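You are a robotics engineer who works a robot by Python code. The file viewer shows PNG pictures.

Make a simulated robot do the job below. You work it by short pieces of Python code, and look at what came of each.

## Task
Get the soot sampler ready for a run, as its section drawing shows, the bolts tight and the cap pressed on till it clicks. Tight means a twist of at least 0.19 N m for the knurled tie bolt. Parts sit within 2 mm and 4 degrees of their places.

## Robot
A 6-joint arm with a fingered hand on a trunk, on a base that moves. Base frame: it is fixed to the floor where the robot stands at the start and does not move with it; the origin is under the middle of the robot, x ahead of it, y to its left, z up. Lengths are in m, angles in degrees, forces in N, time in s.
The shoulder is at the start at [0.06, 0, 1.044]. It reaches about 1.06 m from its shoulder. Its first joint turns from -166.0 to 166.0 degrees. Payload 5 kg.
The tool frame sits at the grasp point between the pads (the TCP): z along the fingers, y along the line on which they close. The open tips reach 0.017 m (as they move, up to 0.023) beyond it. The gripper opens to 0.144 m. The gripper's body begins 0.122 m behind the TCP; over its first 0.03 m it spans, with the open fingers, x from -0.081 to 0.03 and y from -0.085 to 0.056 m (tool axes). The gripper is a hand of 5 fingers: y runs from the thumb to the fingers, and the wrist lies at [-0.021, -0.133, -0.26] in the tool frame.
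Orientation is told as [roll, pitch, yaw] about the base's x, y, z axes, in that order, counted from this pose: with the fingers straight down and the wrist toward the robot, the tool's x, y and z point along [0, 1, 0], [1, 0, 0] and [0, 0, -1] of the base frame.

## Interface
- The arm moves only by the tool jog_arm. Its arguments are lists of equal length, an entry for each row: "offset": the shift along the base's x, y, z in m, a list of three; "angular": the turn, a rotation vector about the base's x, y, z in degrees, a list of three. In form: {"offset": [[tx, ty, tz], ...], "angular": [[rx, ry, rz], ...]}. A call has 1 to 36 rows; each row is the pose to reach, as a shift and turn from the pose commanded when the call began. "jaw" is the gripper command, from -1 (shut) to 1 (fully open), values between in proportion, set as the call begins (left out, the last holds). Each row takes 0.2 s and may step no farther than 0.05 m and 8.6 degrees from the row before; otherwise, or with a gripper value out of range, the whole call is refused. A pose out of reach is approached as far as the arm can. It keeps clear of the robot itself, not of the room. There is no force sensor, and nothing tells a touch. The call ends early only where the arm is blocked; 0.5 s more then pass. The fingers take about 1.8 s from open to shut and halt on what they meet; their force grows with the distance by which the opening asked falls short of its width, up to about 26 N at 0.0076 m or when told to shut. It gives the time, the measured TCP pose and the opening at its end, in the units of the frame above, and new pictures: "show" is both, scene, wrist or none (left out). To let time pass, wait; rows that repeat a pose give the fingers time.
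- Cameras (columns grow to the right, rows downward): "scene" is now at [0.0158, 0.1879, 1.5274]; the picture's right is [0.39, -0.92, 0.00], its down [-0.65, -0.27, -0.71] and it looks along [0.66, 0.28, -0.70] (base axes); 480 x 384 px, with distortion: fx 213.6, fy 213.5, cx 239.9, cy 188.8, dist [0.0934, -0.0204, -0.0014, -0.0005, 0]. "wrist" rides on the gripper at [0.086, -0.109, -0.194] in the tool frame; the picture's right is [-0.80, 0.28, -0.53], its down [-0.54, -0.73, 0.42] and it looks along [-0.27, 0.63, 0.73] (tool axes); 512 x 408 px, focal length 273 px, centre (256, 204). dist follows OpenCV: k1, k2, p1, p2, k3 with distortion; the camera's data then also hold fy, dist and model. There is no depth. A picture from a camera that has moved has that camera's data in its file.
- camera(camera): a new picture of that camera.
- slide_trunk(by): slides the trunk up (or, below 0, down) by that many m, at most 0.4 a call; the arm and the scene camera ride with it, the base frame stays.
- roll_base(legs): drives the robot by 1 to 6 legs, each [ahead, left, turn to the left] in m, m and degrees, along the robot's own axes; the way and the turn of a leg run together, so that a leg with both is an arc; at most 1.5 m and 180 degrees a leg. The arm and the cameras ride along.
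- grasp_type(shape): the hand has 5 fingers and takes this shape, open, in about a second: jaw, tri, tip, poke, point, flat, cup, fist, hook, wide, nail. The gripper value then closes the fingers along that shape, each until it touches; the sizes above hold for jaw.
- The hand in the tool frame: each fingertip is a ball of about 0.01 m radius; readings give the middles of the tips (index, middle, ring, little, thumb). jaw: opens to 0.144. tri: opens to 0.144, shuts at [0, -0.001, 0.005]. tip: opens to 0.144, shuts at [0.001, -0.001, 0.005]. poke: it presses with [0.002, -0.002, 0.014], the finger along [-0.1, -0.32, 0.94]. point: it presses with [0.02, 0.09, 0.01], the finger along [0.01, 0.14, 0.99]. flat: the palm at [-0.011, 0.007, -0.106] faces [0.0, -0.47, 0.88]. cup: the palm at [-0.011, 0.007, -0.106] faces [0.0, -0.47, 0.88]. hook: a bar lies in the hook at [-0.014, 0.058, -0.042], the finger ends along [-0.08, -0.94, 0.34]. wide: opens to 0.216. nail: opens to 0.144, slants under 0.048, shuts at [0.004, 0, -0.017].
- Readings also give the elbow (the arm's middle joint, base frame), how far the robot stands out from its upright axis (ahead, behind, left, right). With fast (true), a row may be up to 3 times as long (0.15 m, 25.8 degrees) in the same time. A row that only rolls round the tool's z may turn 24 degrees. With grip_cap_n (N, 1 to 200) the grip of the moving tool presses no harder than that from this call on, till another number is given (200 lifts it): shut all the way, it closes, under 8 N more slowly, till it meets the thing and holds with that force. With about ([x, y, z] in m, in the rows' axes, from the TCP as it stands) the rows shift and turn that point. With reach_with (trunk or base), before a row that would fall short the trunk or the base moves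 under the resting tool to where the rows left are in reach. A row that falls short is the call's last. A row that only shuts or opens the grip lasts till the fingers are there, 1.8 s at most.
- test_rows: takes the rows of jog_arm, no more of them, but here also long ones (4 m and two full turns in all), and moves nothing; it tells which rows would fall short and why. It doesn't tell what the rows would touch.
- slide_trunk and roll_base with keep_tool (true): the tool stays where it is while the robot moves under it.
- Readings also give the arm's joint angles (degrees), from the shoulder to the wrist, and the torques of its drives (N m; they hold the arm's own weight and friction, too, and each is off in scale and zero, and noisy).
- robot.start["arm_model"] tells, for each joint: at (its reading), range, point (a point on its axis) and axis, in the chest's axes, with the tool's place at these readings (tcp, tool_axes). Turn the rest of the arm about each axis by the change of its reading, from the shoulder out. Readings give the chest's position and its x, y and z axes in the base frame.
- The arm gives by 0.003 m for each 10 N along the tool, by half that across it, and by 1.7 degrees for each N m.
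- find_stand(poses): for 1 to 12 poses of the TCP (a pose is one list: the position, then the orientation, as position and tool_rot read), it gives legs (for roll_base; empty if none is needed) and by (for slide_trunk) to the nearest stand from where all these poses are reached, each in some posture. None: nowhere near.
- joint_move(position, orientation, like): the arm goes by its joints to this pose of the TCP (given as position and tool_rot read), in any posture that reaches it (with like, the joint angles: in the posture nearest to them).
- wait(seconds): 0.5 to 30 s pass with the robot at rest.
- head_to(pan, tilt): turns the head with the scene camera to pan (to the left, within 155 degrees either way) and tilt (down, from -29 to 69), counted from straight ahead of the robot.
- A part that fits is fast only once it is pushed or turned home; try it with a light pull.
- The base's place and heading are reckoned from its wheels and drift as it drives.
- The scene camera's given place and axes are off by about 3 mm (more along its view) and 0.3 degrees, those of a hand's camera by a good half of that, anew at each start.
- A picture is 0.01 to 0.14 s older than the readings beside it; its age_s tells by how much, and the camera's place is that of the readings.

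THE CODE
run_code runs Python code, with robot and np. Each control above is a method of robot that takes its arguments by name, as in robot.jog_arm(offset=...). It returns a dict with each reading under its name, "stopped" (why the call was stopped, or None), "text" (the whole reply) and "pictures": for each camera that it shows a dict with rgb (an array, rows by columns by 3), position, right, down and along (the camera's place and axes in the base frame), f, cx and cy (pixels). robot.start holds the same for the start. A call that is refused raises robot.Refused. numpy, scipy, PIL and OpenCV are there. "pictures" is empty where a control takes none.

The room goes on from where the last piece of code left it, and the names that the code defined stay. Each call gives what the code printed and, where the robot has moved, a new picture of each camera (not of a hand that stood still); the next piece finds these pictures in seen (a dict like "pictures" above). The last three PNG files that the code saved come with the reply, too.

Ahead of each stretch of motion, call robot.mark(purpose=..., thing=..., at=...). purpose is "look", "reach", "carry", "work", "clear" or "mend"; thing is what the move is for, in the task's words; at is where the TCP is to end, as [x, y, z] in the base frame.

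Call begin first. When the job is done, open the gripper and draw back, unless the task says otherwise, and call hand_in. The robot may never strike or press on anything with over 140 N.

Request:
begin()

```text
The code runs in /workdir/runs/start0.
clock: 0.0
position: [0.521, -0.0664, 1.0758]
tool_rot: [0.0, 0.0, 0.0]
grip_width: 0.1437
shape: jaw
fingertips: [[0.0085, 0.0807, 0.0054], [-0.0161, 0.0825, 0.0061], [-0.0391, 0.0833, 0.0], [-0.0608, 0.08, -0.0264], [0.0, -0.0834, 0.0033]]
joint angles: [15.3, -17.5, 0.0, 120.9, 1.2, 48.2, -35.4]
joint torques: [-0.34, -12.53, -0.61, -18.88, 0.62, -1.86, 0.06]
elbow: [-0.0036, 0.0208, 1.3936]
trunk travel left (down, up): [-0.453, 0.137]
robot x, y, heading: [-0.0017, -0.0001, 0.1]
stands out: [0.629, 0.319, 0.319, 0.319]
chest position: [0.0012, 0.0003, 1.045]
chest axes: [[1.0, 0.0, -0.0004], [0.0, 1.0, -0.0003], [0.0004, 0.0003, 1.0]]
head pan, tilt: [22.8, 44.6]
at 0 s; pictures: scene, wrist
```

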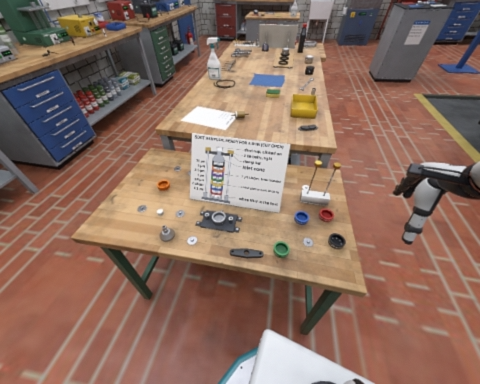

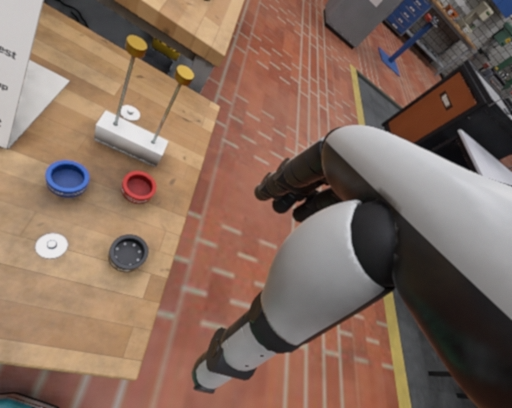

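```python
import numpy as np, cv2
from PIL import Image
s=robot.start
for k,v in s.items():
    if k not in('pictures','text'): print(k,v)
for c,p in s['pictures'].items():
    print(c,{k:(v if k!='rgb' else v.shape) for k,v in p.items()})
def crop(img,box,sc,name):
    im=Image.fromarray(img).crop(box); im=im.resize((int(im.width*sc),int(im.height*sc)),Image.LANCZOS); im.save(name)
crop(s['pictures']['scene']['rgb'],(70,110,380,310),4,'a.png')
crop(s['pictures']['scene']['rgb'],(180,125,300,220),10,'b.png')
```

```text
stopped None
clock 0.0
position [0.521, -0.0664, 1.0758]
tool_rot [0.0, 0.0, 0.0]
grip_width 0.1437
shape jaw
fingertips [[0.0085, 0.0807, 0.0054], [-0.0161, 0.0825, 0.0061], [-0.0391, 0.0833, 0.0], [-0.0608, 0.08, -0.0264], [0.0, -0.0834, 0.0033]]
joint angles [15.3, -17.5, 0.0, 120.9, 1.2, 48.2, -35.4]
joint torques [-0.34, -12.53, -0.61, -18.88, 0.62, -1.86, 0.06]
elbow [-0.0036, 0.0208, 1.3936]
trunk travel left (down, up) [-0.453, 0.137]
robot x, y, heading [-0.0017, -0.0001, 0.1]
stands out [0.629, 0.319, 0.319, 0.319]
chest position [0.0012, 0.0003, 1.045]
chest axes [[1.0, 0.0, -0.0004], [0.0, 1.0, -0.0003], [0.0004, 0.0003, 1.0]]
head pan, tilt [22.8, 44.6]
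arm_model {'at': [15.27, -17.47, 0.0, 120.86, 1.24, 48.21, -35.39], 'range': [[-164.0, 164.0], [-84.0, 118.0], [0.0, 0.0], [2.0, 147.0], [-164.0, 164.0], [-164.0, 164.0], [-172.0, 172.0]], 'point': [[0.0597, -0.0002, -0.1714], [0.0596, -0.0003, 0.0003], [0.0289, 0.0081, 0.1015], [-0.0069, 0.0178, 0.3494], [0.125, -0.0183, 0.3571], [0.3869, -0.0898, 0.2926], [0.429, -0.0897, 0.2367]], 'axis': [[0.0004, 0.0003, -1.0], [0.2634, 0.9647, 0.0004], [0.0, 0.0, 0.0], [0.2634, 0.9647, 0.0004], [0.9385, -0.2562, -0.2313], [0.7017, 0.7058, -0.0972], [0.6022, 0.0001, -0.7983]], 'slides': [False, False, False, False, False, False, False], 'tcp': [0.5203, -0.0684, 0.0324], 'tool_axes': [[0.0001, 1.0, 0.0002], [1.0, -0.0001, 0.0005], [0.0005, 0.0002, -1.0]]}
scene {'position': array([0.0158, 0.1879, 1.5274]), 'right': array([ 3.881e-01, -9.216e-01,  1.000e-04]), 'down': array([-0.6471, -0.2726, -0.712 ]), 'along': array([ 0.6562,  0.2762, -0.7022]), 'f': 213.6, 'cx': 239.9, 'cy': 188.8, 'fy': 213.5, 'dist': array([ 0.0934, -0.0204, -0.0014, -0.0005,  0.    ]), 'model': 'radial', 'age_s': 0.044, 'rgb': (384, 480, 3)}
wrist {'position': array([0.4125, 0.0179, 1.2709]), 'right': array([ 0.283 , -0.7964,  0.5346]), 'down': array([-0.7259, -0.5421, -0.4233]), 'along': array([ 0.6269, -0.2682, -0.7315]), 'f': 272.6, 'cx': 256.0, 'cy': 204.0, 'age_s': 0.044, 'rgb': (408, 512, 3)}
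at 0 s; pictures: a.png, b.png
```

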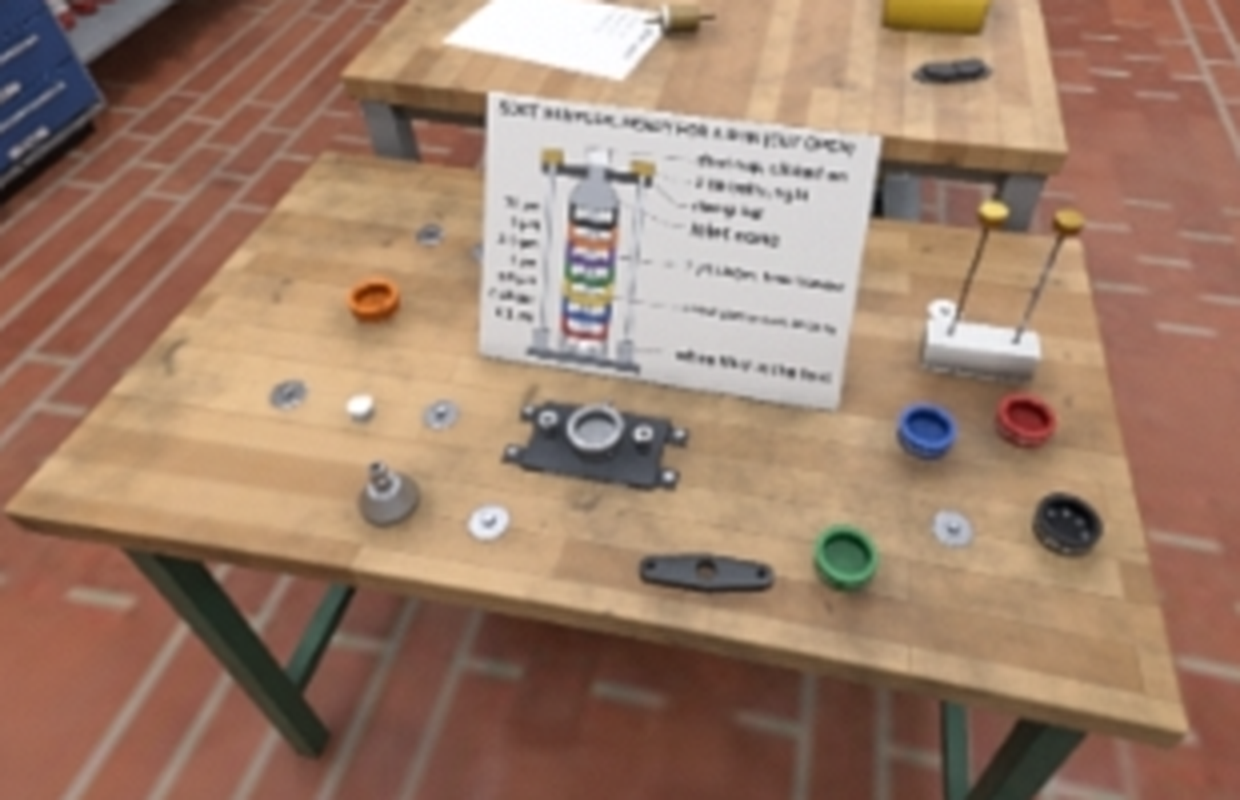

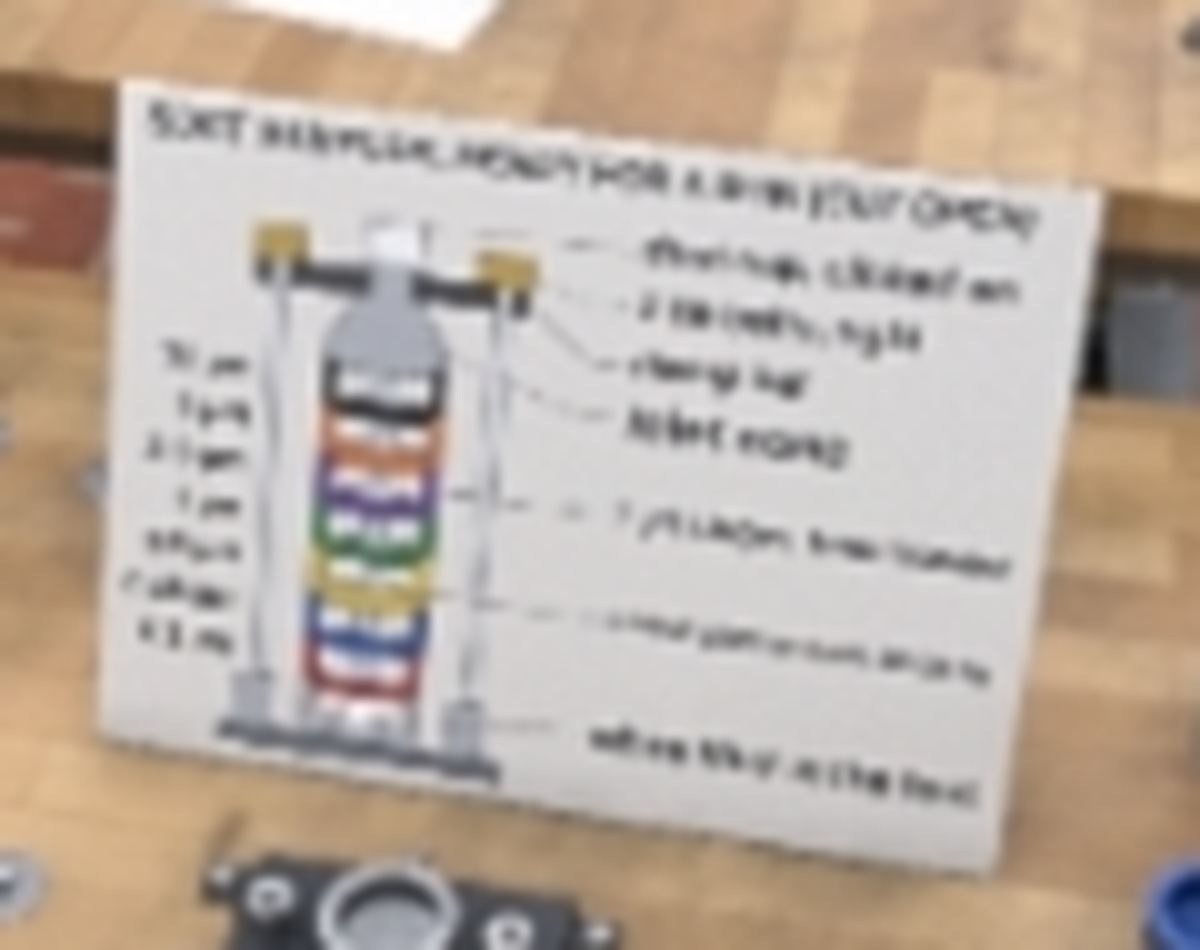

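```python
def ray(p,u,v):
    fy=p.get('fy',p['f'])
    if 'dist' in p and p['dist'] is not None:
        K=np.array([[p['f'],0,p['cx']],[0,fy,p['cy']],[0,0,1]])
        xy=cv2.undistortPointsIter(np.array([[[u,v]]],float),K,np.array(p['dist'],float),None,None,(3,50,1e-9))[0,0]
    else: xy=np.array([(u-p['cx'])/p['f'],(v-p['cy'])/fy])
    d=np.array(p['along'])+xy[0]*np.array(p['right'])+xy[1]*np.array(p['down'])
    return np.array(p['position']),d/np.linalg.norm(d)
def onz(p,u,v,z):
    o,d=ray(p,u,v); return o+d*(z-o[2])/d[2]
def tri(*obs):
    A=np.zeros((3,3));b=np.zeros(3);rs=[]
    for p,u,v in obs:
        o,d=ray(p,u,v);M=np.eye(3)-np.outer(d,d);A+=M;b+=M@o;rs.append((o,M))
    x=np.linalg.solve(A,b)
    return x,[float(np.linalg.norm(M@(x-o))) for o,M in rs]
def proj(p,X):
    X=np.atleast_2d(X)-np.array(p['position'])
    x=X@p['right']/(X@p['along']);y=X@p['down']/(X@p['along'])
    if p.get('dist') is not None:
        k1,k2,p1,p2,k3=p['dist'];r2=x*x+y*y;g=1+k1*r2+k2*r2**2+k3*r2**3
        x,y=x*g+2*p1*x*y+p2*(r2+2*x*x),y*g+p1*(r2+2*y*y)+2*p2*x*y
    return np.stack([p['f']*x+p['cx'],p.get('fy',p['f'])*y+p['cy']],1)
np.set_printoptions(precision=4,suppress=True,linewidth=150)
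S0=s['pictures']['scene'];W0=s['pictures']['wrist']
def sc(x,y): return (70+x/4-.5,110+y/4-.5)
for n,a,b in [('corner',(1186,733),(137,377)),('plate',(953,527),(52,245)),('black',(1067,519),(129,251)),('blue',(926,426),(67,176)),('red',(1026,415),(139,185)),('k1',(993,211),(136,43)),('k2',(1068,220),(185,73)),('filt2',(941,311),(130,112))]:
    print(n,tri((S0,*sc(*a)),(W0,*b)))
crop(W0['rgb'],(0,0,256,300),4,'a.png')
```

```text
corner (array([ 0.4303, -0.085 ,  0.7784]), [0.0027344430761943746, 0.002734443076194461])
plate (array([0.5372, 0.1193, 0.7898]), [0.002649057915026555, 0.002649057915026617])
black (array([0.5766, 0.0244, 0.8078]), [0.00273772628031939, 0.002737726280319346])
blue (array([0.6356, 0.1684, 0.8074]), [0.002283231455023433, 0.0022832314550233746])
red (array([0.6909, 0.0752, 0.8081]), [0.0025596689299205865, 0.0025596689299204577])
k1 (array([0.7622, 0.169 , 1.0023]), [0.0005299358000970052, 0.0005299358000968895])
k2 (array([0.7844, 0.1002, 0.9959]), [6.66290104967386e-05, 6.662901049651581e-05])
filt2 (array([0.8571, 0.1879, 0.7715]), [0.0014441738917093485, 0.001444173891709459])
at 0 s; pictures: a.png
```

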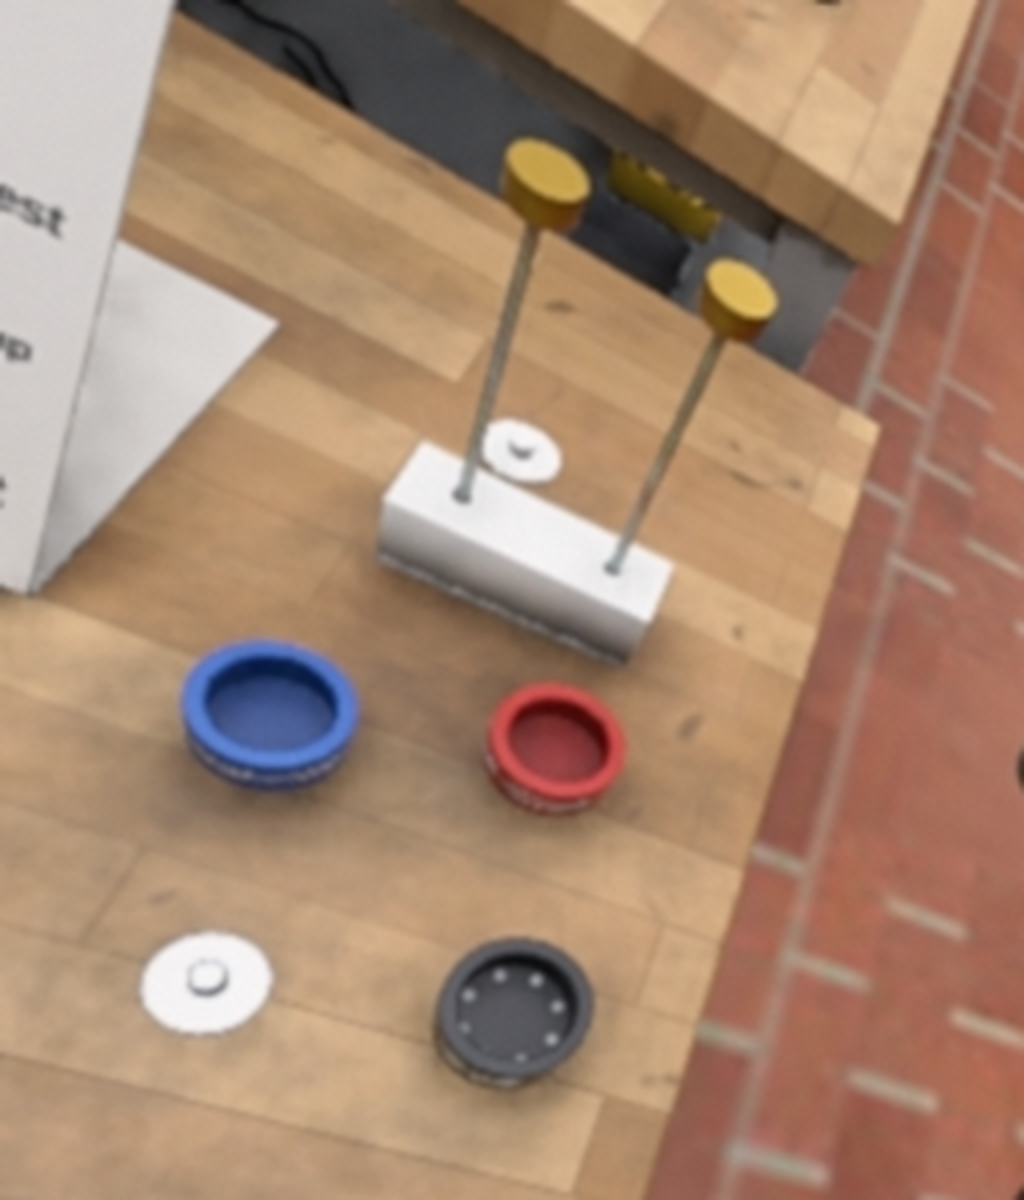

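```python
def topview(p,z,x0,x1,y0,y1,res,name=None,grid=0.05,img=None):
    # picture: up = +x, left = +y
    xs=np.arange(x1,x0,-res);ys=np.arange(y1,y0,-res)
    X,Y=np.meshgrid(xs,ys,indexing='ij')
    P=np.stack([X.ravel(),Y.ravel(),np.full(X.size,z)],1)
    uv=proj(p,P).reshape(*X.shape,2).astype(np.float32)
    im=cv2.remap(np.ascontiguousarray(p['rgb'] if img is None else img),uv[...,0],uv[...,1],cv2.INTER_CUBIC)
    if grid:
        for x in np.arange(np.ceil(x0/grid)*grid,x1,grid):
            r=int(round((x1-x)/res));cv2.line(im,(0,r),(12,r),(0,255,255),1);cv2.putText(im,'%.3f'%x,(14,r+4),0,.4,(0,255,255),1)
        for y in np.arange(np.ceil(y0/grid)*grid,y1,grid):
            c=int(round((y1-y)/res));cv2.line(im,(c,0),(c,12),(0,255,255),1);cv2.putText(im,'%.3f'%y,(c-18,24),0,.4,(0,255,255),1)
    if name: Image.fromarray(im).save(name)
    return im
_=topview(S0,0.78,0.0,1.1,-0.2,1.3,0.0012,'a.png',0.1)
obj={'foot':(595,425,.81),'orange':(373,295,.805),'pA':(430,234,.78),'pB':(288,394,.78),'pC':(441,414,.78),'pD':(488,522,.78),'pE':(953,527,.78),'cap':(360,405,.795),'cone':(388,498,.79),'bar':(706,570,.79),'green':(846,552,.805),'boardL':(480,355,.78),'boardR':(838,408,.78),'cNL':(8,515,.78),'cNR':(1186,733,.78),'cFL':(325,155,.78),'cFR':(1078,232,.78),'pF':(478,255,.78)}
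for k,(x,y,z) in obj.items(): print(k,onz(S0,*sc(x,y),z))
```

```text
foot [0.5008 0.4914 0.81  ]
orange [0.58   0.8342 0.805 ]
pA [0.7299 0.8619 0.78  ]
pB [0.4294 0.8408 0.78  ]
pC [0.4696 0.6683 0.78  ]
pD [0.3719 0.5466 0.78  ]
pE [0.5461 0.1204 0.78  ]
cap [0.4378 0.7464 0.795 ]
cone [0.3533 0.6484 0.79  ]
bar [0.4016 0.3253 0.79  ]
green [0.4622 0.2089 0.805 ]
boardL [0.5625 0.6774 0.78  ]
boardR [0.6486 0.264  0.78  ]
cNL [0.2083 0.9768 0.78  ]
cNR [ 0.4298 -0.0817  0.78  ]
cFL [0.8261 1.1119 0.78  ]
cFR [1.0744 0.0499 0.78  ]
pF [0.7176 0.7784 0.78  ]
at 0 s; pictures: a.png
```

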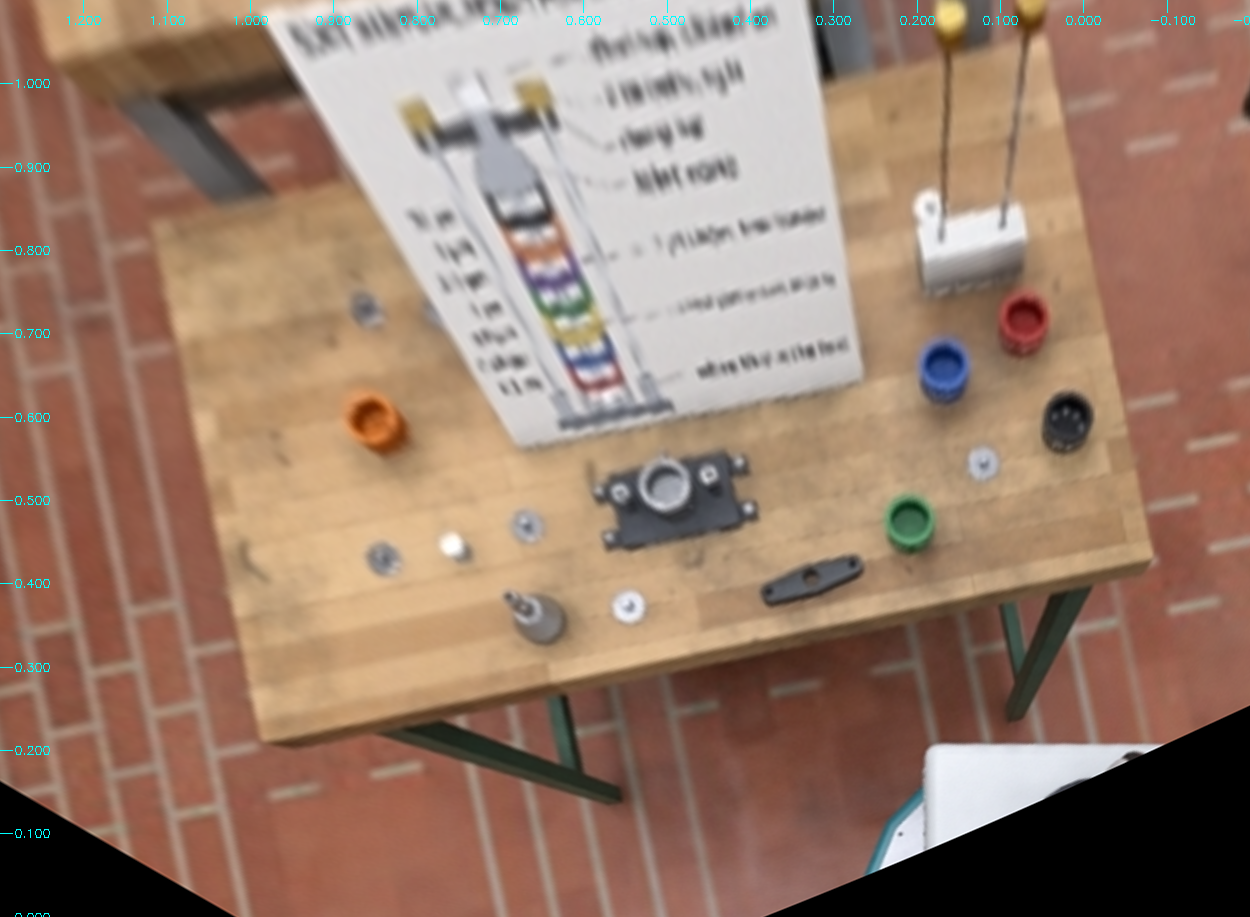

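```python
from scipy.spatial.transform import Rotation as Rot
from scipy.optimize import least_squares
AM=s['arm_model'];Q0=np.array(AM['at']);AX=np.array(AM['axis']);PT=np.array(AM['point']);RNG=np.array(AM['range'])
R0=np.array([[0,1,0],[1,0,0],[0,0,-1]],float).T
def Rof(rpy): return Rot.from_euler('xyz',rpy,degrees=True).as_matrix()@R0
def rpyof(R): return Rot.from_matrix(R@R0.T).as_euler('xyz',degrees=True)
def fk(q):
    R=np.eye(3);t=np.zeros(3);pts=[]
    for i in range(7):
        pts.append(R@PT[i]+t)
        if i==2: continue
        a=AX[i]/np.linalg.norm(AX[i]);Ri=cv2.Rodrigues(a*np.radians(q[i]-Q0[i]))[0]
        t=R@(PT[i]-Ri@PT[i])+t;R=R@Ri
    return R@np.array(AM['tcp'])+t,R@np.array(AM['tool_axes']).T,np.array(pts)
IDX=[0,1,3,4,5,6]
def ik(p,R,q0):
    def f(x):
        q=np.zeros(7);q[IDX]=x;pp,RR,_=fk(q)
        return np.r_[(pp-p)*100,cv2.Rodrigues(RR@R.T)[0].ravel()*20]
    x0=np.clip(np.array(q0,float)[IDX],RNG[IDX,0]+.01,RNG[IDX,1]-.01)
    r=least_squares(f,x0,bounds=(RNG[IDX,0],RNG[IDX,1]),max_nfev=60)
    q=np.zeros(7);q[IDX]=r.x
    return q,np.linalg.norm(r.fun)
for yaw in [-90,-60,-30,0,30,60,90]:
    for (x,y,z) in [(0.47,0,-0.25),(0.59,0,-0.25),(0.59,0,-0.03)]:
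        q=Q0.copy()
        for f_ in np.linspace(.2,1,5):
            q,e=ik(np.array(AM['tcp'])*(1-f_)+f_*np.array([x,y,z]),Rof([0,0,yaw*f_]),q)
        print(yaw,(x,y,z),q.round(0),round(e,2))
import time
```

```text
-90 (0.47, 0, -0.25) [-19.  18.   0. 127. -61.  67. 122.] 0.0
-90 (0.59, 0, -0.25) [-15.  31.   0. 106. -62.  72. 111.] 0.0
-90 (0.59, 0, -0.03) [-15.  15.   0.  95. -66.  99.  83.] 0.0
-60 (0.47, 0, -0.25) [-18.  10.   0. 139. -75.  48. 118.] 0.0
-60 (0.59, 0, -0.25) [-13.  23.   0. 119. -71.  50. 107.] 0.0
-60 (0.59, 0, -0.03) [-13.   4.   0. 108. -61.  73.  71.] 0.0
-30 (0.47, 0, -0.25) [-10.   4.   0. 147. -95.  26. 116.] 0.49
-30 (0.59, 0, -0.25) [ -7.  17.   0. 128. -88.  25. 105.] 0.0
-30 (0.59, 0, -0.03) [ -7.  -4.   0. 117. -46.  47.  45.] 0.0
0 (0.47, 0, -0.25) [  4.   3.   0. 147. -33.  -6.  32.] 1.13
0 (0.59, 0, -0.25) [  3.  16.   0. 130. -30.  -4.  29.] 0.0
0 (0.59, 0, -0.03) [  3.  -5.   0. 119.  -5.  35. -14.] 0.0
30 (0.47, 0, -0.25) [  16.    7.    0.  144.   79.   29. -132.] 0.0
30 (0.59, 0, -0.25) [  11.   20.    0.  123.   68.   28. -116.] 0.0
30 (0.59, 0, -0.03) [ 11.   0.   0. 113.  22.  50. -76.] 0.0
60 (0.47, 0, -0.25) [  19.   15.    0.  132.   47.   50. -141.] 0.0
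60 (0.59, 0, -0.25) [  15.   28.    0.  111.   41.   52. -130.] 0.0
60 (0.59, 0, -0.03) [  15.   10.    0.  101.   19.   76. -112.] 0.0
90 (0.47, 0, -0.25) [  17.   22.    0.  120.   24.   68. -156.] 0.0
90 (0.59, 0, -0.25) [  14.   36.    0.   97.   20.   75. -149.] 0.0
90 (0.59, 0, -0.03) [  14.   21.    0.   86.    5.  101. -142.] 0.0
at 0 s; pictures: none, as the robot has not moved
```

```python
LOG=[]
def show(r):
    for k in ['stopped','clock','position','tool_rot','grip_width','joint angles','robot x, y, heading','chest position']:
        if k in r: print(k,r[k],end='; ')
    print()
robot.mark(purpose='reach',thing='soot sampler parts on the table',at=[0.486,0.291,1.076])
r=robot.roll_base(legs=[[-0.012,0.252,11.7]]);show(r)
r=robot.head_to(pan=0,tilt=48);show(r)
S1=r['pictures']['scene']
rr=robot.camera(camera='wrist');print(rr.keys());W1=rr['pictures']['wrist']
crop(W1['rgb'],(0,0,512,408),2.5,'a.png')
crop(S1['rgb'],(70,80,440,300),3.5,'b.png')
```

```text
stopped None; clock 1.9; position [0.4856, 0.2917, 1.0753]; tool_rot [0.0, 0.0, 11.9]; grip_width 0.1437; joint angles [15.3, -17.4, 0.0, 120.9, 1.1, 48.1, -35.3]; robot x, y, heading [-0.0412, 0.2485, 11.7]; chest position [-0.0393, 0.2508, 1.0438]; 
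stopped None; clock 3.1; position [0.4843, 0.2939, 1.076]; tool_rot [0.1, 0.0, 11.9]; grip_width 0.1437; joint angles [15.3, -17.4, 0.0, 120.9, 1.2, 48.2, -35.4]; robot x, y, heading [-0.0412, 0.2486, 11.7]; chest position [-0.0384, 0.2517, 1.0427]; 
dict_keys(['stopped', 'text', 'taken', 'pictures'])
at 3 s; pictures: scene, wrist, a.png, b.png
```

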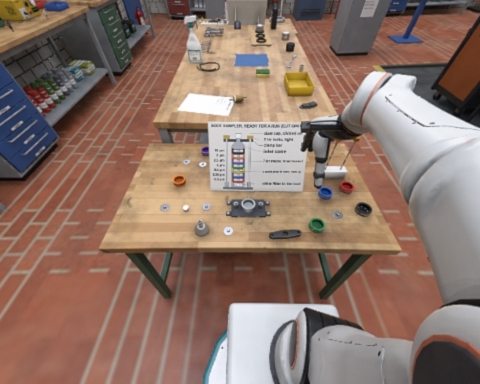

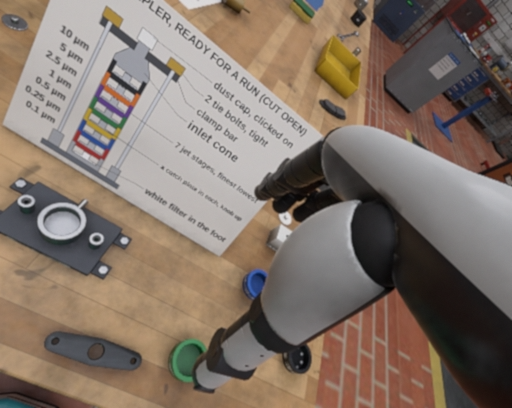

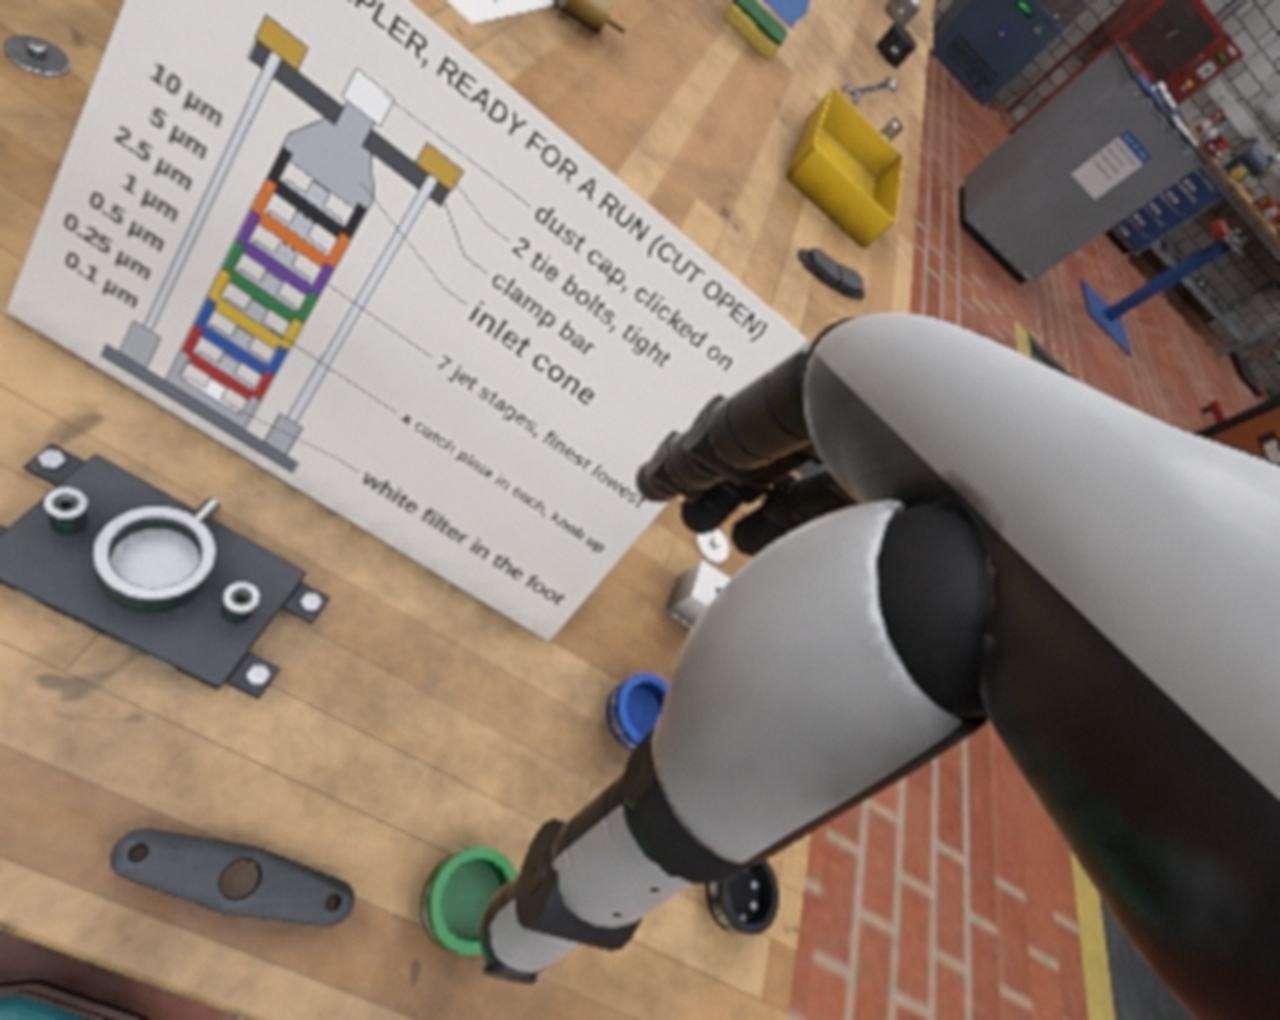

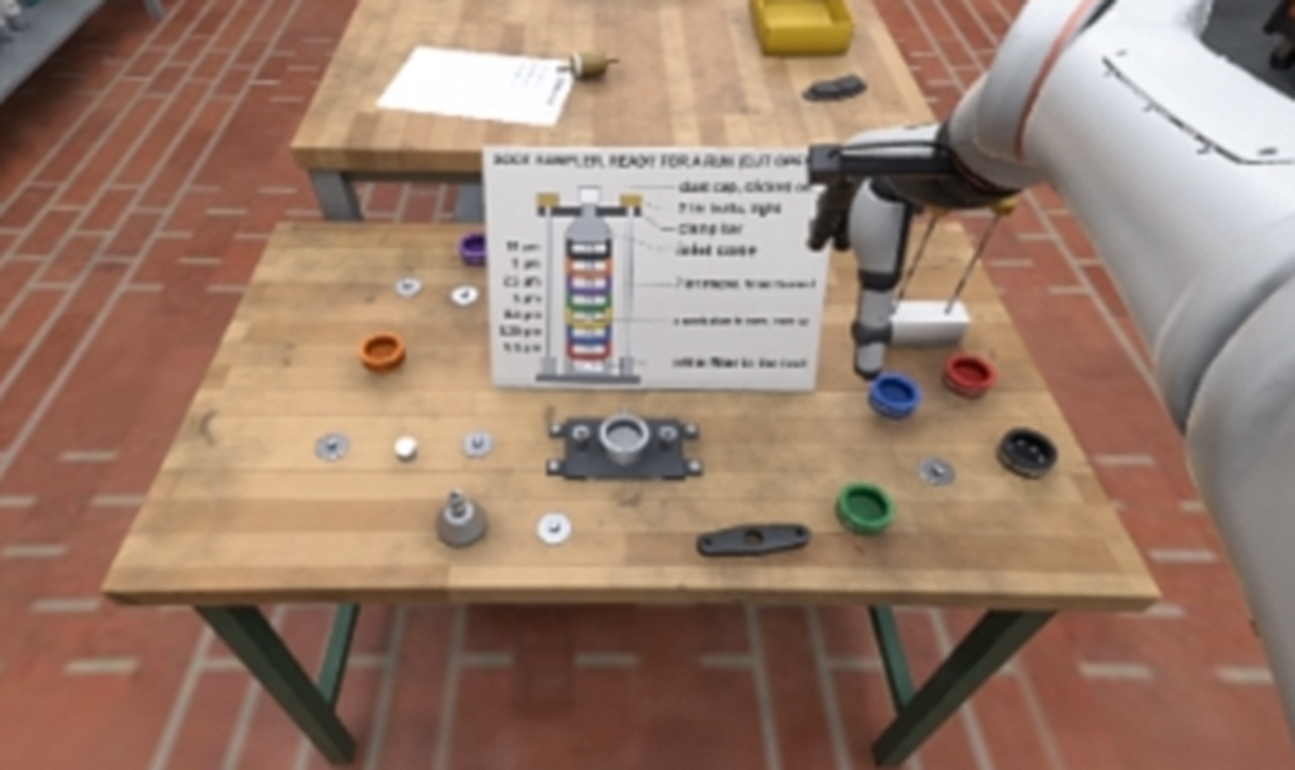

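```python
def avg(cam,n=6):
    ps=[robot.camera(camera=cam)['pictures'][cam] for i in range(n)]
    p=dict(ps[0]);p['rgb']=np.clip(np.mean([q['rgb'].astype(float) for q in ps],0)+.5,0,255).astype(np.uint8)
    p['spread']=np.std([q['position'] for q in ps],0); p['imgsd']=np.std([q['rgb'].astype(float) for q in ps],0).mean()
    return p
W1=avg('wrist');S1=avg('scene');print(W1['spread'],W1['imgsd'],S1['spread'],S1['imgsd'])
print({k:v for k,v in W1.items() if k!='rgb'});print({k:v for k,v in S1.items() if k!='rgb'})
def s1(x,y): return (70+x/3.5-.5,80+y/3.5-.5)
def w1(x,y): return (x/2.5-.5,y/2.5-.5)
PTS={}
for n,a,b in [('bL',(492,388),(8,312)),('bR',(816,390),(552,640)),('knobL',(548,200),(281,41)),('knobR',(631,200),(440,167)),('foot',(625,432),(155,553)),('bossL',(581,432),(65,504)),('bossR',(668,432),(241,597)),('barhole',(753,537),(240,877)),('scrFR',(692,430),(311,601)),('scrNR',(695,466),(258,675)),('pF',(464,294),(37,53))]:
    PTS[n],e=tri((S1,*s1(*a)),(W1,*w1(*b)));print(n,PTS[n],e)
crop(W1['rgb'],(0,160,150,300),8,'b.png')
# board plane
A,B=PTS['bL'],PTS['bR'];ex=(B-A)/np.linalg.norm(B-A);C=(PTS['knobL']+PTS['knobR'])/2;ey=C-A-((C-A)@ex)*ex;ey/=np.linalg.norm(ey);print(ex,ey,np.linalg.norm(B-A))
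def plane(p,O,ex,ey,a0,a1,b0,b1,res):
    Bq,Aq=np.meshgrid(np.arange(b1,b0,-res),np.arange(a0,a1,res),indexing='ij')
    P=O+Aq.reshape(-1,1)*ex+Bq.reshape(-1,1)*ey
    uv=proj(p,P).reshape(*Aq.shape,2).astype(np.float32)
    return cv2.remap(np.ascontiguousarray(p['rgb']),uv[...,0],uv[...,1],cv2.INTER_LANCZOS4)
Image.fromarray(plane(W1,A,ex,ey,0,0.22,0,0.28,0.00022)).save('a.png')
```

```text
[0. 0. 0.] 4.551806480459904 [0. 0. 0.] 0.6636230769147138
{'position': array([0.3607, 0.3545, 1.2708]), 'right': array([ 0.4421, -0.7199,  0.5351]), 'down': array([-0.5983, -0.6811, -0.4221]), 'along': array([ 0.6683, -0.1335, -0.7318]), 'f': 272.6, 'cx': 256.0, 'cy': 204.0, 'age_s': 0.048, 'spread': array([0., 0., 0.]), 'imgsd': np.float64(4.551806480459904)}
{'position': array([-0.0526,  0.4085,  1.5225]), 'right': array([ 0.2084, -0.978 ,  0.0003]), 'down': array([-0.7281, -0.1553, -0.6676]), 'along': array([ 0.653 ,  0.139 , -0.7445]), 'f': 213.6, 'cx': 239.9, 'cy': 188.8, 'fy': 213.5, 'dist': array([ 0.0934, -0.0204, -0.0014, -0.0005,  0.    ]), 'model': 'radial', 'age_s': 0.048, 'spread': array([0., 0., 0.]), 'imgsd': np.float64(0.6636230769147138)}
bL [0.5492 0.6745 0.7917] [0.001572546639766208, 0.001572546639766341]
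bR [0.625  0.2661 0.8023] [0.0007650101411607863, 0.0007650101411607694]
knobL [0.6781 0.6229 1.0005] [0.0004642306766442359, 0.0004642306766441094]
knobR [0.7027 0.5268 0.9969] [0.0012500140441230431, 0.0012500140441228879]
foot [0.4834 0.4869 0.8312] [0.0018298777493083102, 0.0018298777493083202]
bossL [0.4745 0.5376 0.8283] [0.0021270381040055307, 0.0021270381040054335]
bossR [0.4948 0.4377 0.8305] [0.001714854489599871, 0.001714854489599906]
barhole [0.3927 0.3285 0.8046] [0.001525093215702893, 0.0015250932157028388]
scrFR [0.5304 0.4119 0.798 ] [0.0006126637444698016, 0.0006126637444698405]
scrNR [0.4756 0.4008 0.8001] [0.001597750458753056, 0.0015977504587530052]
pF [0.6167 0.7236 0.9039] [0.012449714795852034, 0.012449714795852069]
[ 0.1824 -0.9829  0.0254] [0.497  0.1145 0.8602] 0.41553155537805814
at 3 s; pictures: b.png, a.png
```

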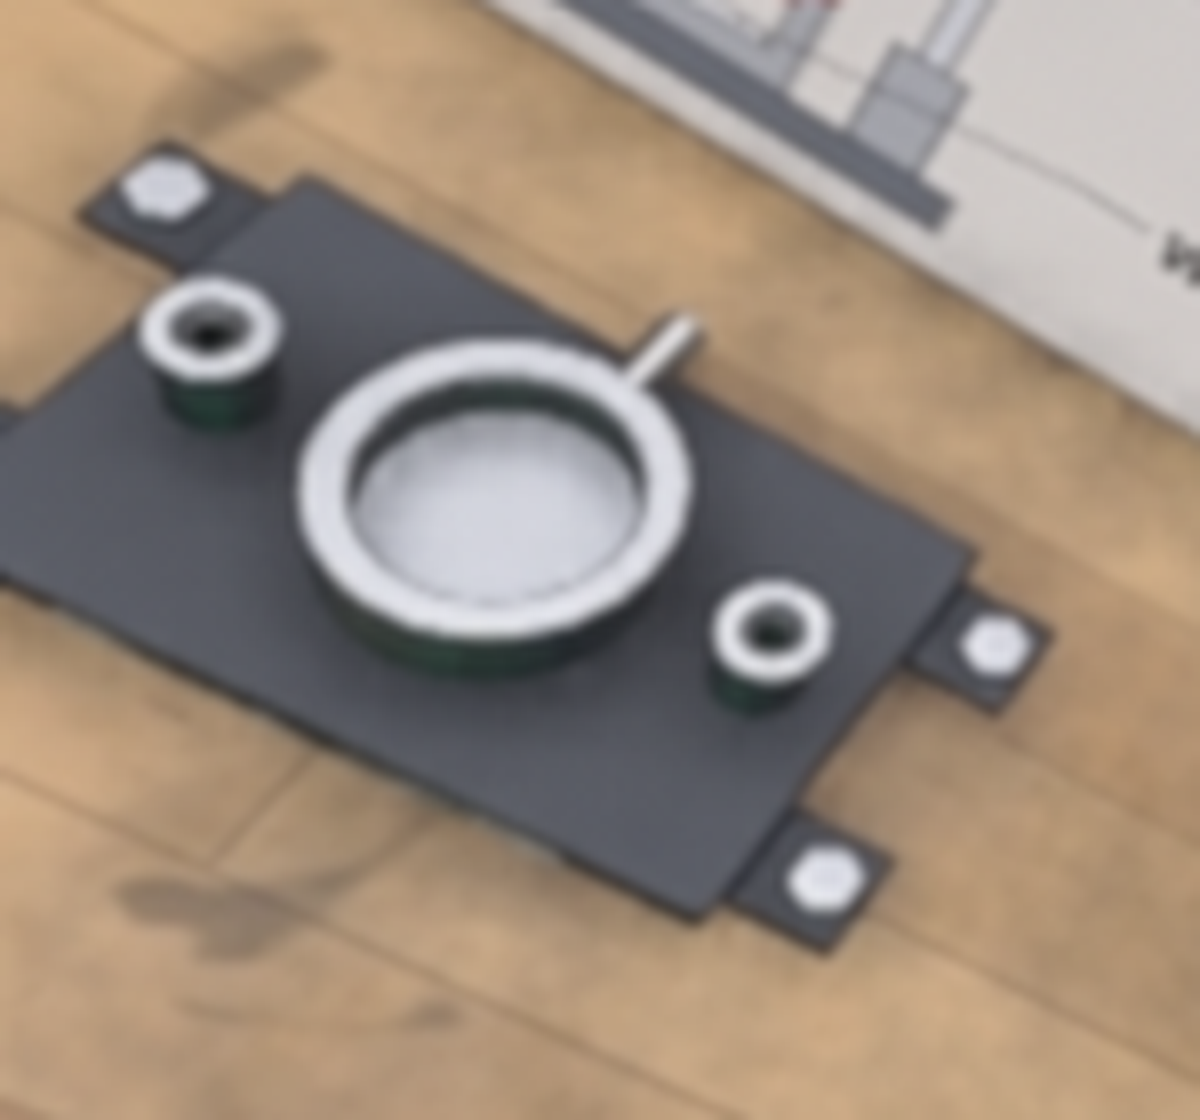

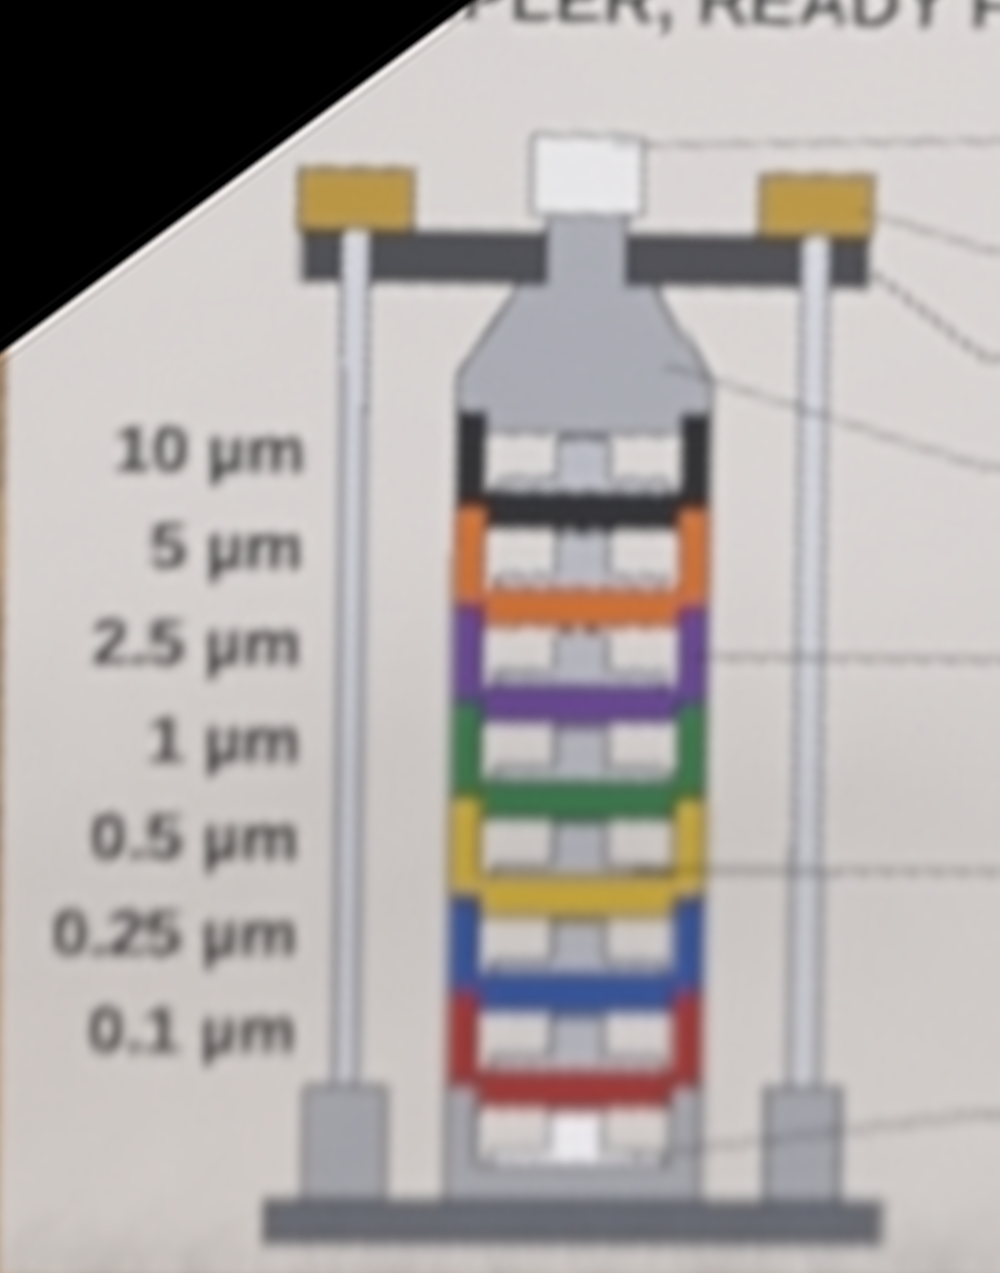

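```python
def patch(p,X,r,scale=8):
    u,v=proj(p,X)[0];M=np.array([[scale,0,-(u-r)*scale],[0,scale,-(v-r)*scale]],float)
    return cv2.warpAffine(p['rgb'],M,(2*r*scale,2*r*scale),flags=cv2.INTER_LANCZOS4)
def patchuv(p,u,v,r,scale=8):
    M=np.array([[scale,0,-(u-r)*scale],[0,scale,-(v-r)*scale]],float)
    return cv2.warpAffine(p['rgb'],M,(2*r*scale,2*r*scale),flags=cv2.INTER_LANCZOS4)
row1=np.hstack([patchuv(W0,130,112,20),patchuv(W0,52,245,20),patchuv(W1,14,21,20),patchuv(W1,285,217,20)])
row2=np.hstack([patchuv(S1,*s1(554,527),10,16),patchuv(S1,*s1(464,294),10,16),patchuv(S0,*sc(488,522),10,16),patchuv(S0,*sc(941,311),10,16)])
Image.fromarray(np.vstack([row1,row2])).save('a.png')
ZT=0.792
th=np.radians(11.8);EV=np.array([np.cos(th),np.sin(th),0]);EU=np.array([-np.sin(th),np.cos(th),0])
for n,a in [('cNL',(104,590)),('cNR',(1158,597)),('cFL',(277,223)),('cFR',(960,223))]: print(n,onz(S1,*s1(*a),ZT))
OT=onz(S1,*s1(1158,597),ZT)
def T(X): X=np.array(X)-OT; return np.array([X@EV,X@EU,X[2]])
def B(v,u,h=0): return OT+v*EV+u*EU+np.array([0,0,h])
for n,a,h in [('cNL',(104,590),0),('cFL',(277,223),0),('purple',(478,243),.025),('pA',(408,287),.004),('pF',(464,294),.004),('orange',(381,347),.025),('pB',(332,447),.004),('cap',(405,444),.018),('pC',(478,444),.004),('pD',(554,528),.004),('cone',(461,524),.012),('foot',(625,432),.035),('bar',(753,537),.011),('green',(865,503),.025),('pE',(936,471),.004),('black',(1027,447),.025),('blue',(894,391),.025),('red',(969,369),.025),('bL',(492,388),0),('bR',(816,390),0)]:
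    print(n,T(onz(S1,*s1(*a),ZT+h)))
print('W1 disc',T(onz(W1,14,21,ZT+.004)),'filt',T(onz(W1,285,217,ZT+.004)),T(onz(W0,130,112,ZT+.004)),T(onz(S0,*sc(941,311),ZT+.004)))
for n,a,b in [('btl',(483,146),(489,92)),('btr',(835,146),(880,135)),('k1',(940,205),(993,211)),('k2',(1003,205),(1068,220)),('legR',(885,762),(1000,860))]:
    x,e=tri((S1,*s1(*a)),(S0,*sc(*b)));print(n,T(x),e)
print('legs',T(onz(S1,*s1(343,762),0)),T(onz(S1,*s1(885,762),0)))
print('robot',T([-0.0412,0.2486,0]), 'box',T(onz(S1,230,303,.87)))
```

```text
cNL [0.2054 0.9756 0.792 ]
cNR [ 0.4217 -0.0686  0.792 ]
cFL [0.814  1.1096 0.792 ]
cFR [1.0378 0.0544 0.792 ]
cNL [0.0018 1.0663 0.    ]
cFL [0.625 1.073 0.   ]
purple [0.5484 0.7464 0.025 ]
pA [0.4711 0.8424 0.004 ]
pF [0.4567 0.7594 0.004 ]
orange [0.3273 0.8493 0.025 ]
pB [0.1795 0.8827 0.004 ]
cap [0.1733 0.7927 0.018 ]
pC [0.184  0.7095 0.004 ]
pD [0.0679 0.6125 0.004 ]
cone [0.0682 0.7142 0.012 ]
foot [0.1788 0.5323 0.035 ]
bar [0.0541 0.3957 0.011 ]
green [0.0897 0.2714 0.025 ]
pE [0.1482 0.1716 0.004 ]
black [0.1682 0.0717 0.025 ]
blue [0.2532 0.1978 0.025 ]
red [0.2905 0.0962 0.025 ]
bL [0.2782 0.7022 0.    ]
bR [0.2765 0.2828 0.    ]
W1 disc [0.469  0.8399 0.004 ] filt [0.4522 0.1684 0.004 ] [0.4538 0.1577 0.004 ] [0.4539 0.1677 0.004 ]
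btl [0.4443 0.7022 0.2475] [5.154206593517927e-05, 5.154206593496164e-05]
btr [0.4613 0.2785 0.2357] [0.0007854905274432962, 0.0007854905274434426]
k1 [0.3997 0.1585 0.1961] [0.0016912323632658976, 0.0016912323632657608]
k2 [0.3954 0.0887 0.1977] [0.0016724146811075244, 0.0016724146811078339]
legR [ 0.3434 -0.2804 -1.6568] [0.03808129236537449, 0.038081292365374664]
legs [ 0.0566  1.0318 -0.792 ] [ 0.0617  0.0341 -0.792 ]
robot [-0.3882  0.4051 -0.792 ] box [-0.201   0.5914  0.078 ]
at 3 s; pictures: a.png
```

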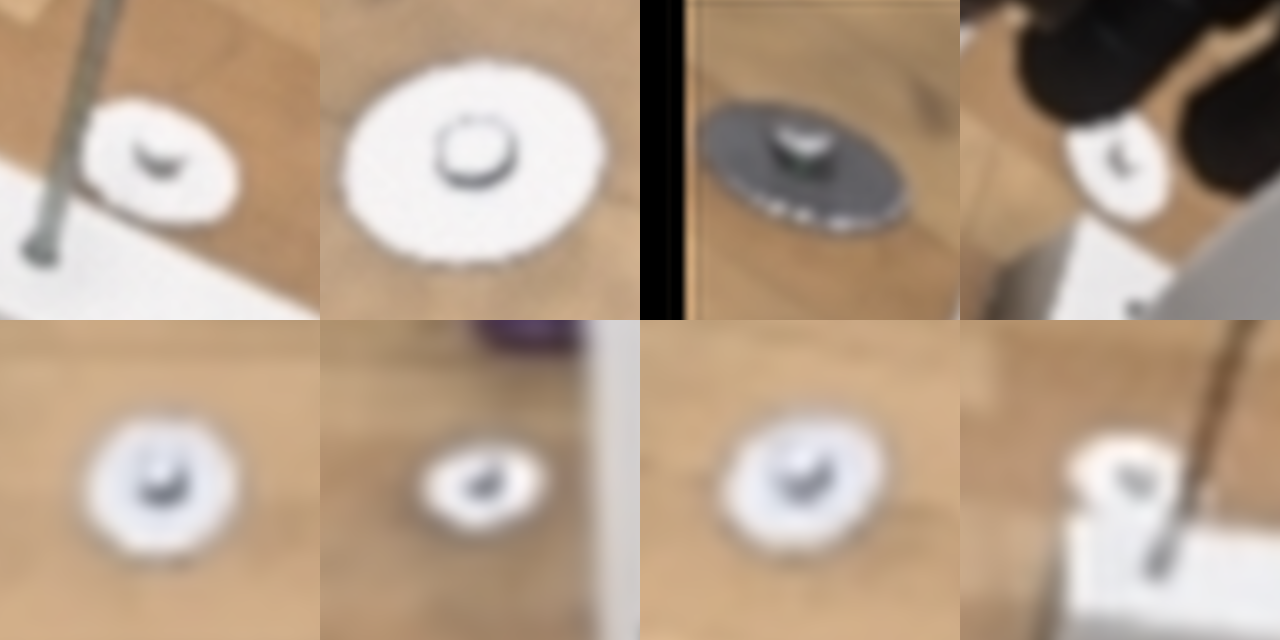

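```python
robot.mark(purpose='reach',thing='white filter',at=B(0.453,0.165,0.012).round(3).tolist())
r=robot.grasp_type(shape='tip');show(r);print(r['fingertips']);print(r['text'])
S2=avg('scene',3);W2=avg('wrist')
print({k:v for k,v in W2.items() if k!='rgb'})
crop(S2['rgb'],(270,60,420,210),7,'a.png');crop(W2['rgb'],(130,80,512,408),3,'b.png')
# chest box corner
def relrob(p,x,y,h):
    R=Rot.from_euler('z',-h,degrees=True).as_matrix();q=dict(p);q['position']=R@(p['position']-np.array([x,y,0]))
    for k in('right','down','along'):q[k]=R@p[k]
    return q
im=np.hstack([patchuv(S0,255,345,40,7),patchuv(S1,230,340,40,7)]);Image.fromarray(im).save('c.png')
```

```text
stopped None; clock 4.0; position [0.4841, 0.2938, 1.0762]; tool_rot [0.0, 0.0, 11.9]; grip_width 0.1399; joint angles [15.2, -17.5, 0.0, 120.9, 1.1, 48.1, -35.2]; robot x, y, heading [-0.0412, 0.2486, 11.7]; chest position [-0.0385, 0.2516, 1.0427]; 
[[0.0005, 0.076, 0.0058], [-0.0122, -0.0048, -0.0647], [-0.0364, -0.0099, -0.0763], [-0.0522, -0.0131, -0.0809], [0.0, -0.0834, 0.0033]]
clock: 4.0
position: [0.4841, 0.2938, 1.0762]
tool_rot: [0.0, 0.0, 11.9]
grip_width: 0.1399
shape: tip
fingertips: [[0.0005, 0.076, 0.0058], [-0.0122, -0.0048, -0.0647], [-0.0364, -0.0099, -0.0763], [-0.0522, -0.0131, -0.0809], [0.0, -0.0834, 0.0033]]
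joint angles: [15.2, -17.5, 0.0, 120.9, 1.1, 48.1, -35.2]
joint torques: [-0.28, -11.77, -0.59, -18.51, 0.67, -1.84, 0.01]
elbow: [-0.0476, 0.2706, 1.3934]
trunk travel left (down, up): [-0.453, 0.137]
robot x, y, heading: [-0.0412, 0.2486, 11.7]
stands out: [0.61, 0.319, 0.319, 0.319]
chest position: [-0.0385, 0.2516, 1.0427]
chest axes: [[0.9784, 0.2068, -0.0003], [-0.2068, 0.9784, -0.0003], [0.0002, 0.0003, 1.0]]
head pan, tilt: [0.1, 48.1]
{'position': array([0.3605, 0.3546, 1.2709]), 'right': array([ 0.4409, -0.7201,  0.5358]), 'down': array([-0.5986, -0.6807, -0.4222]), 'along': array([ 0.6688, -0.1346, -0.7312]), 'f': 272.6, 'cx': 256.0, 'cy': 204.0, 'age_s': 0.044, 'spread': array([0., 0., 0.]), 'imgsd': np.float64(5.700128436407077)}
at 4 s; pictures: scene, wrist, a.png, b.png, c.png
```

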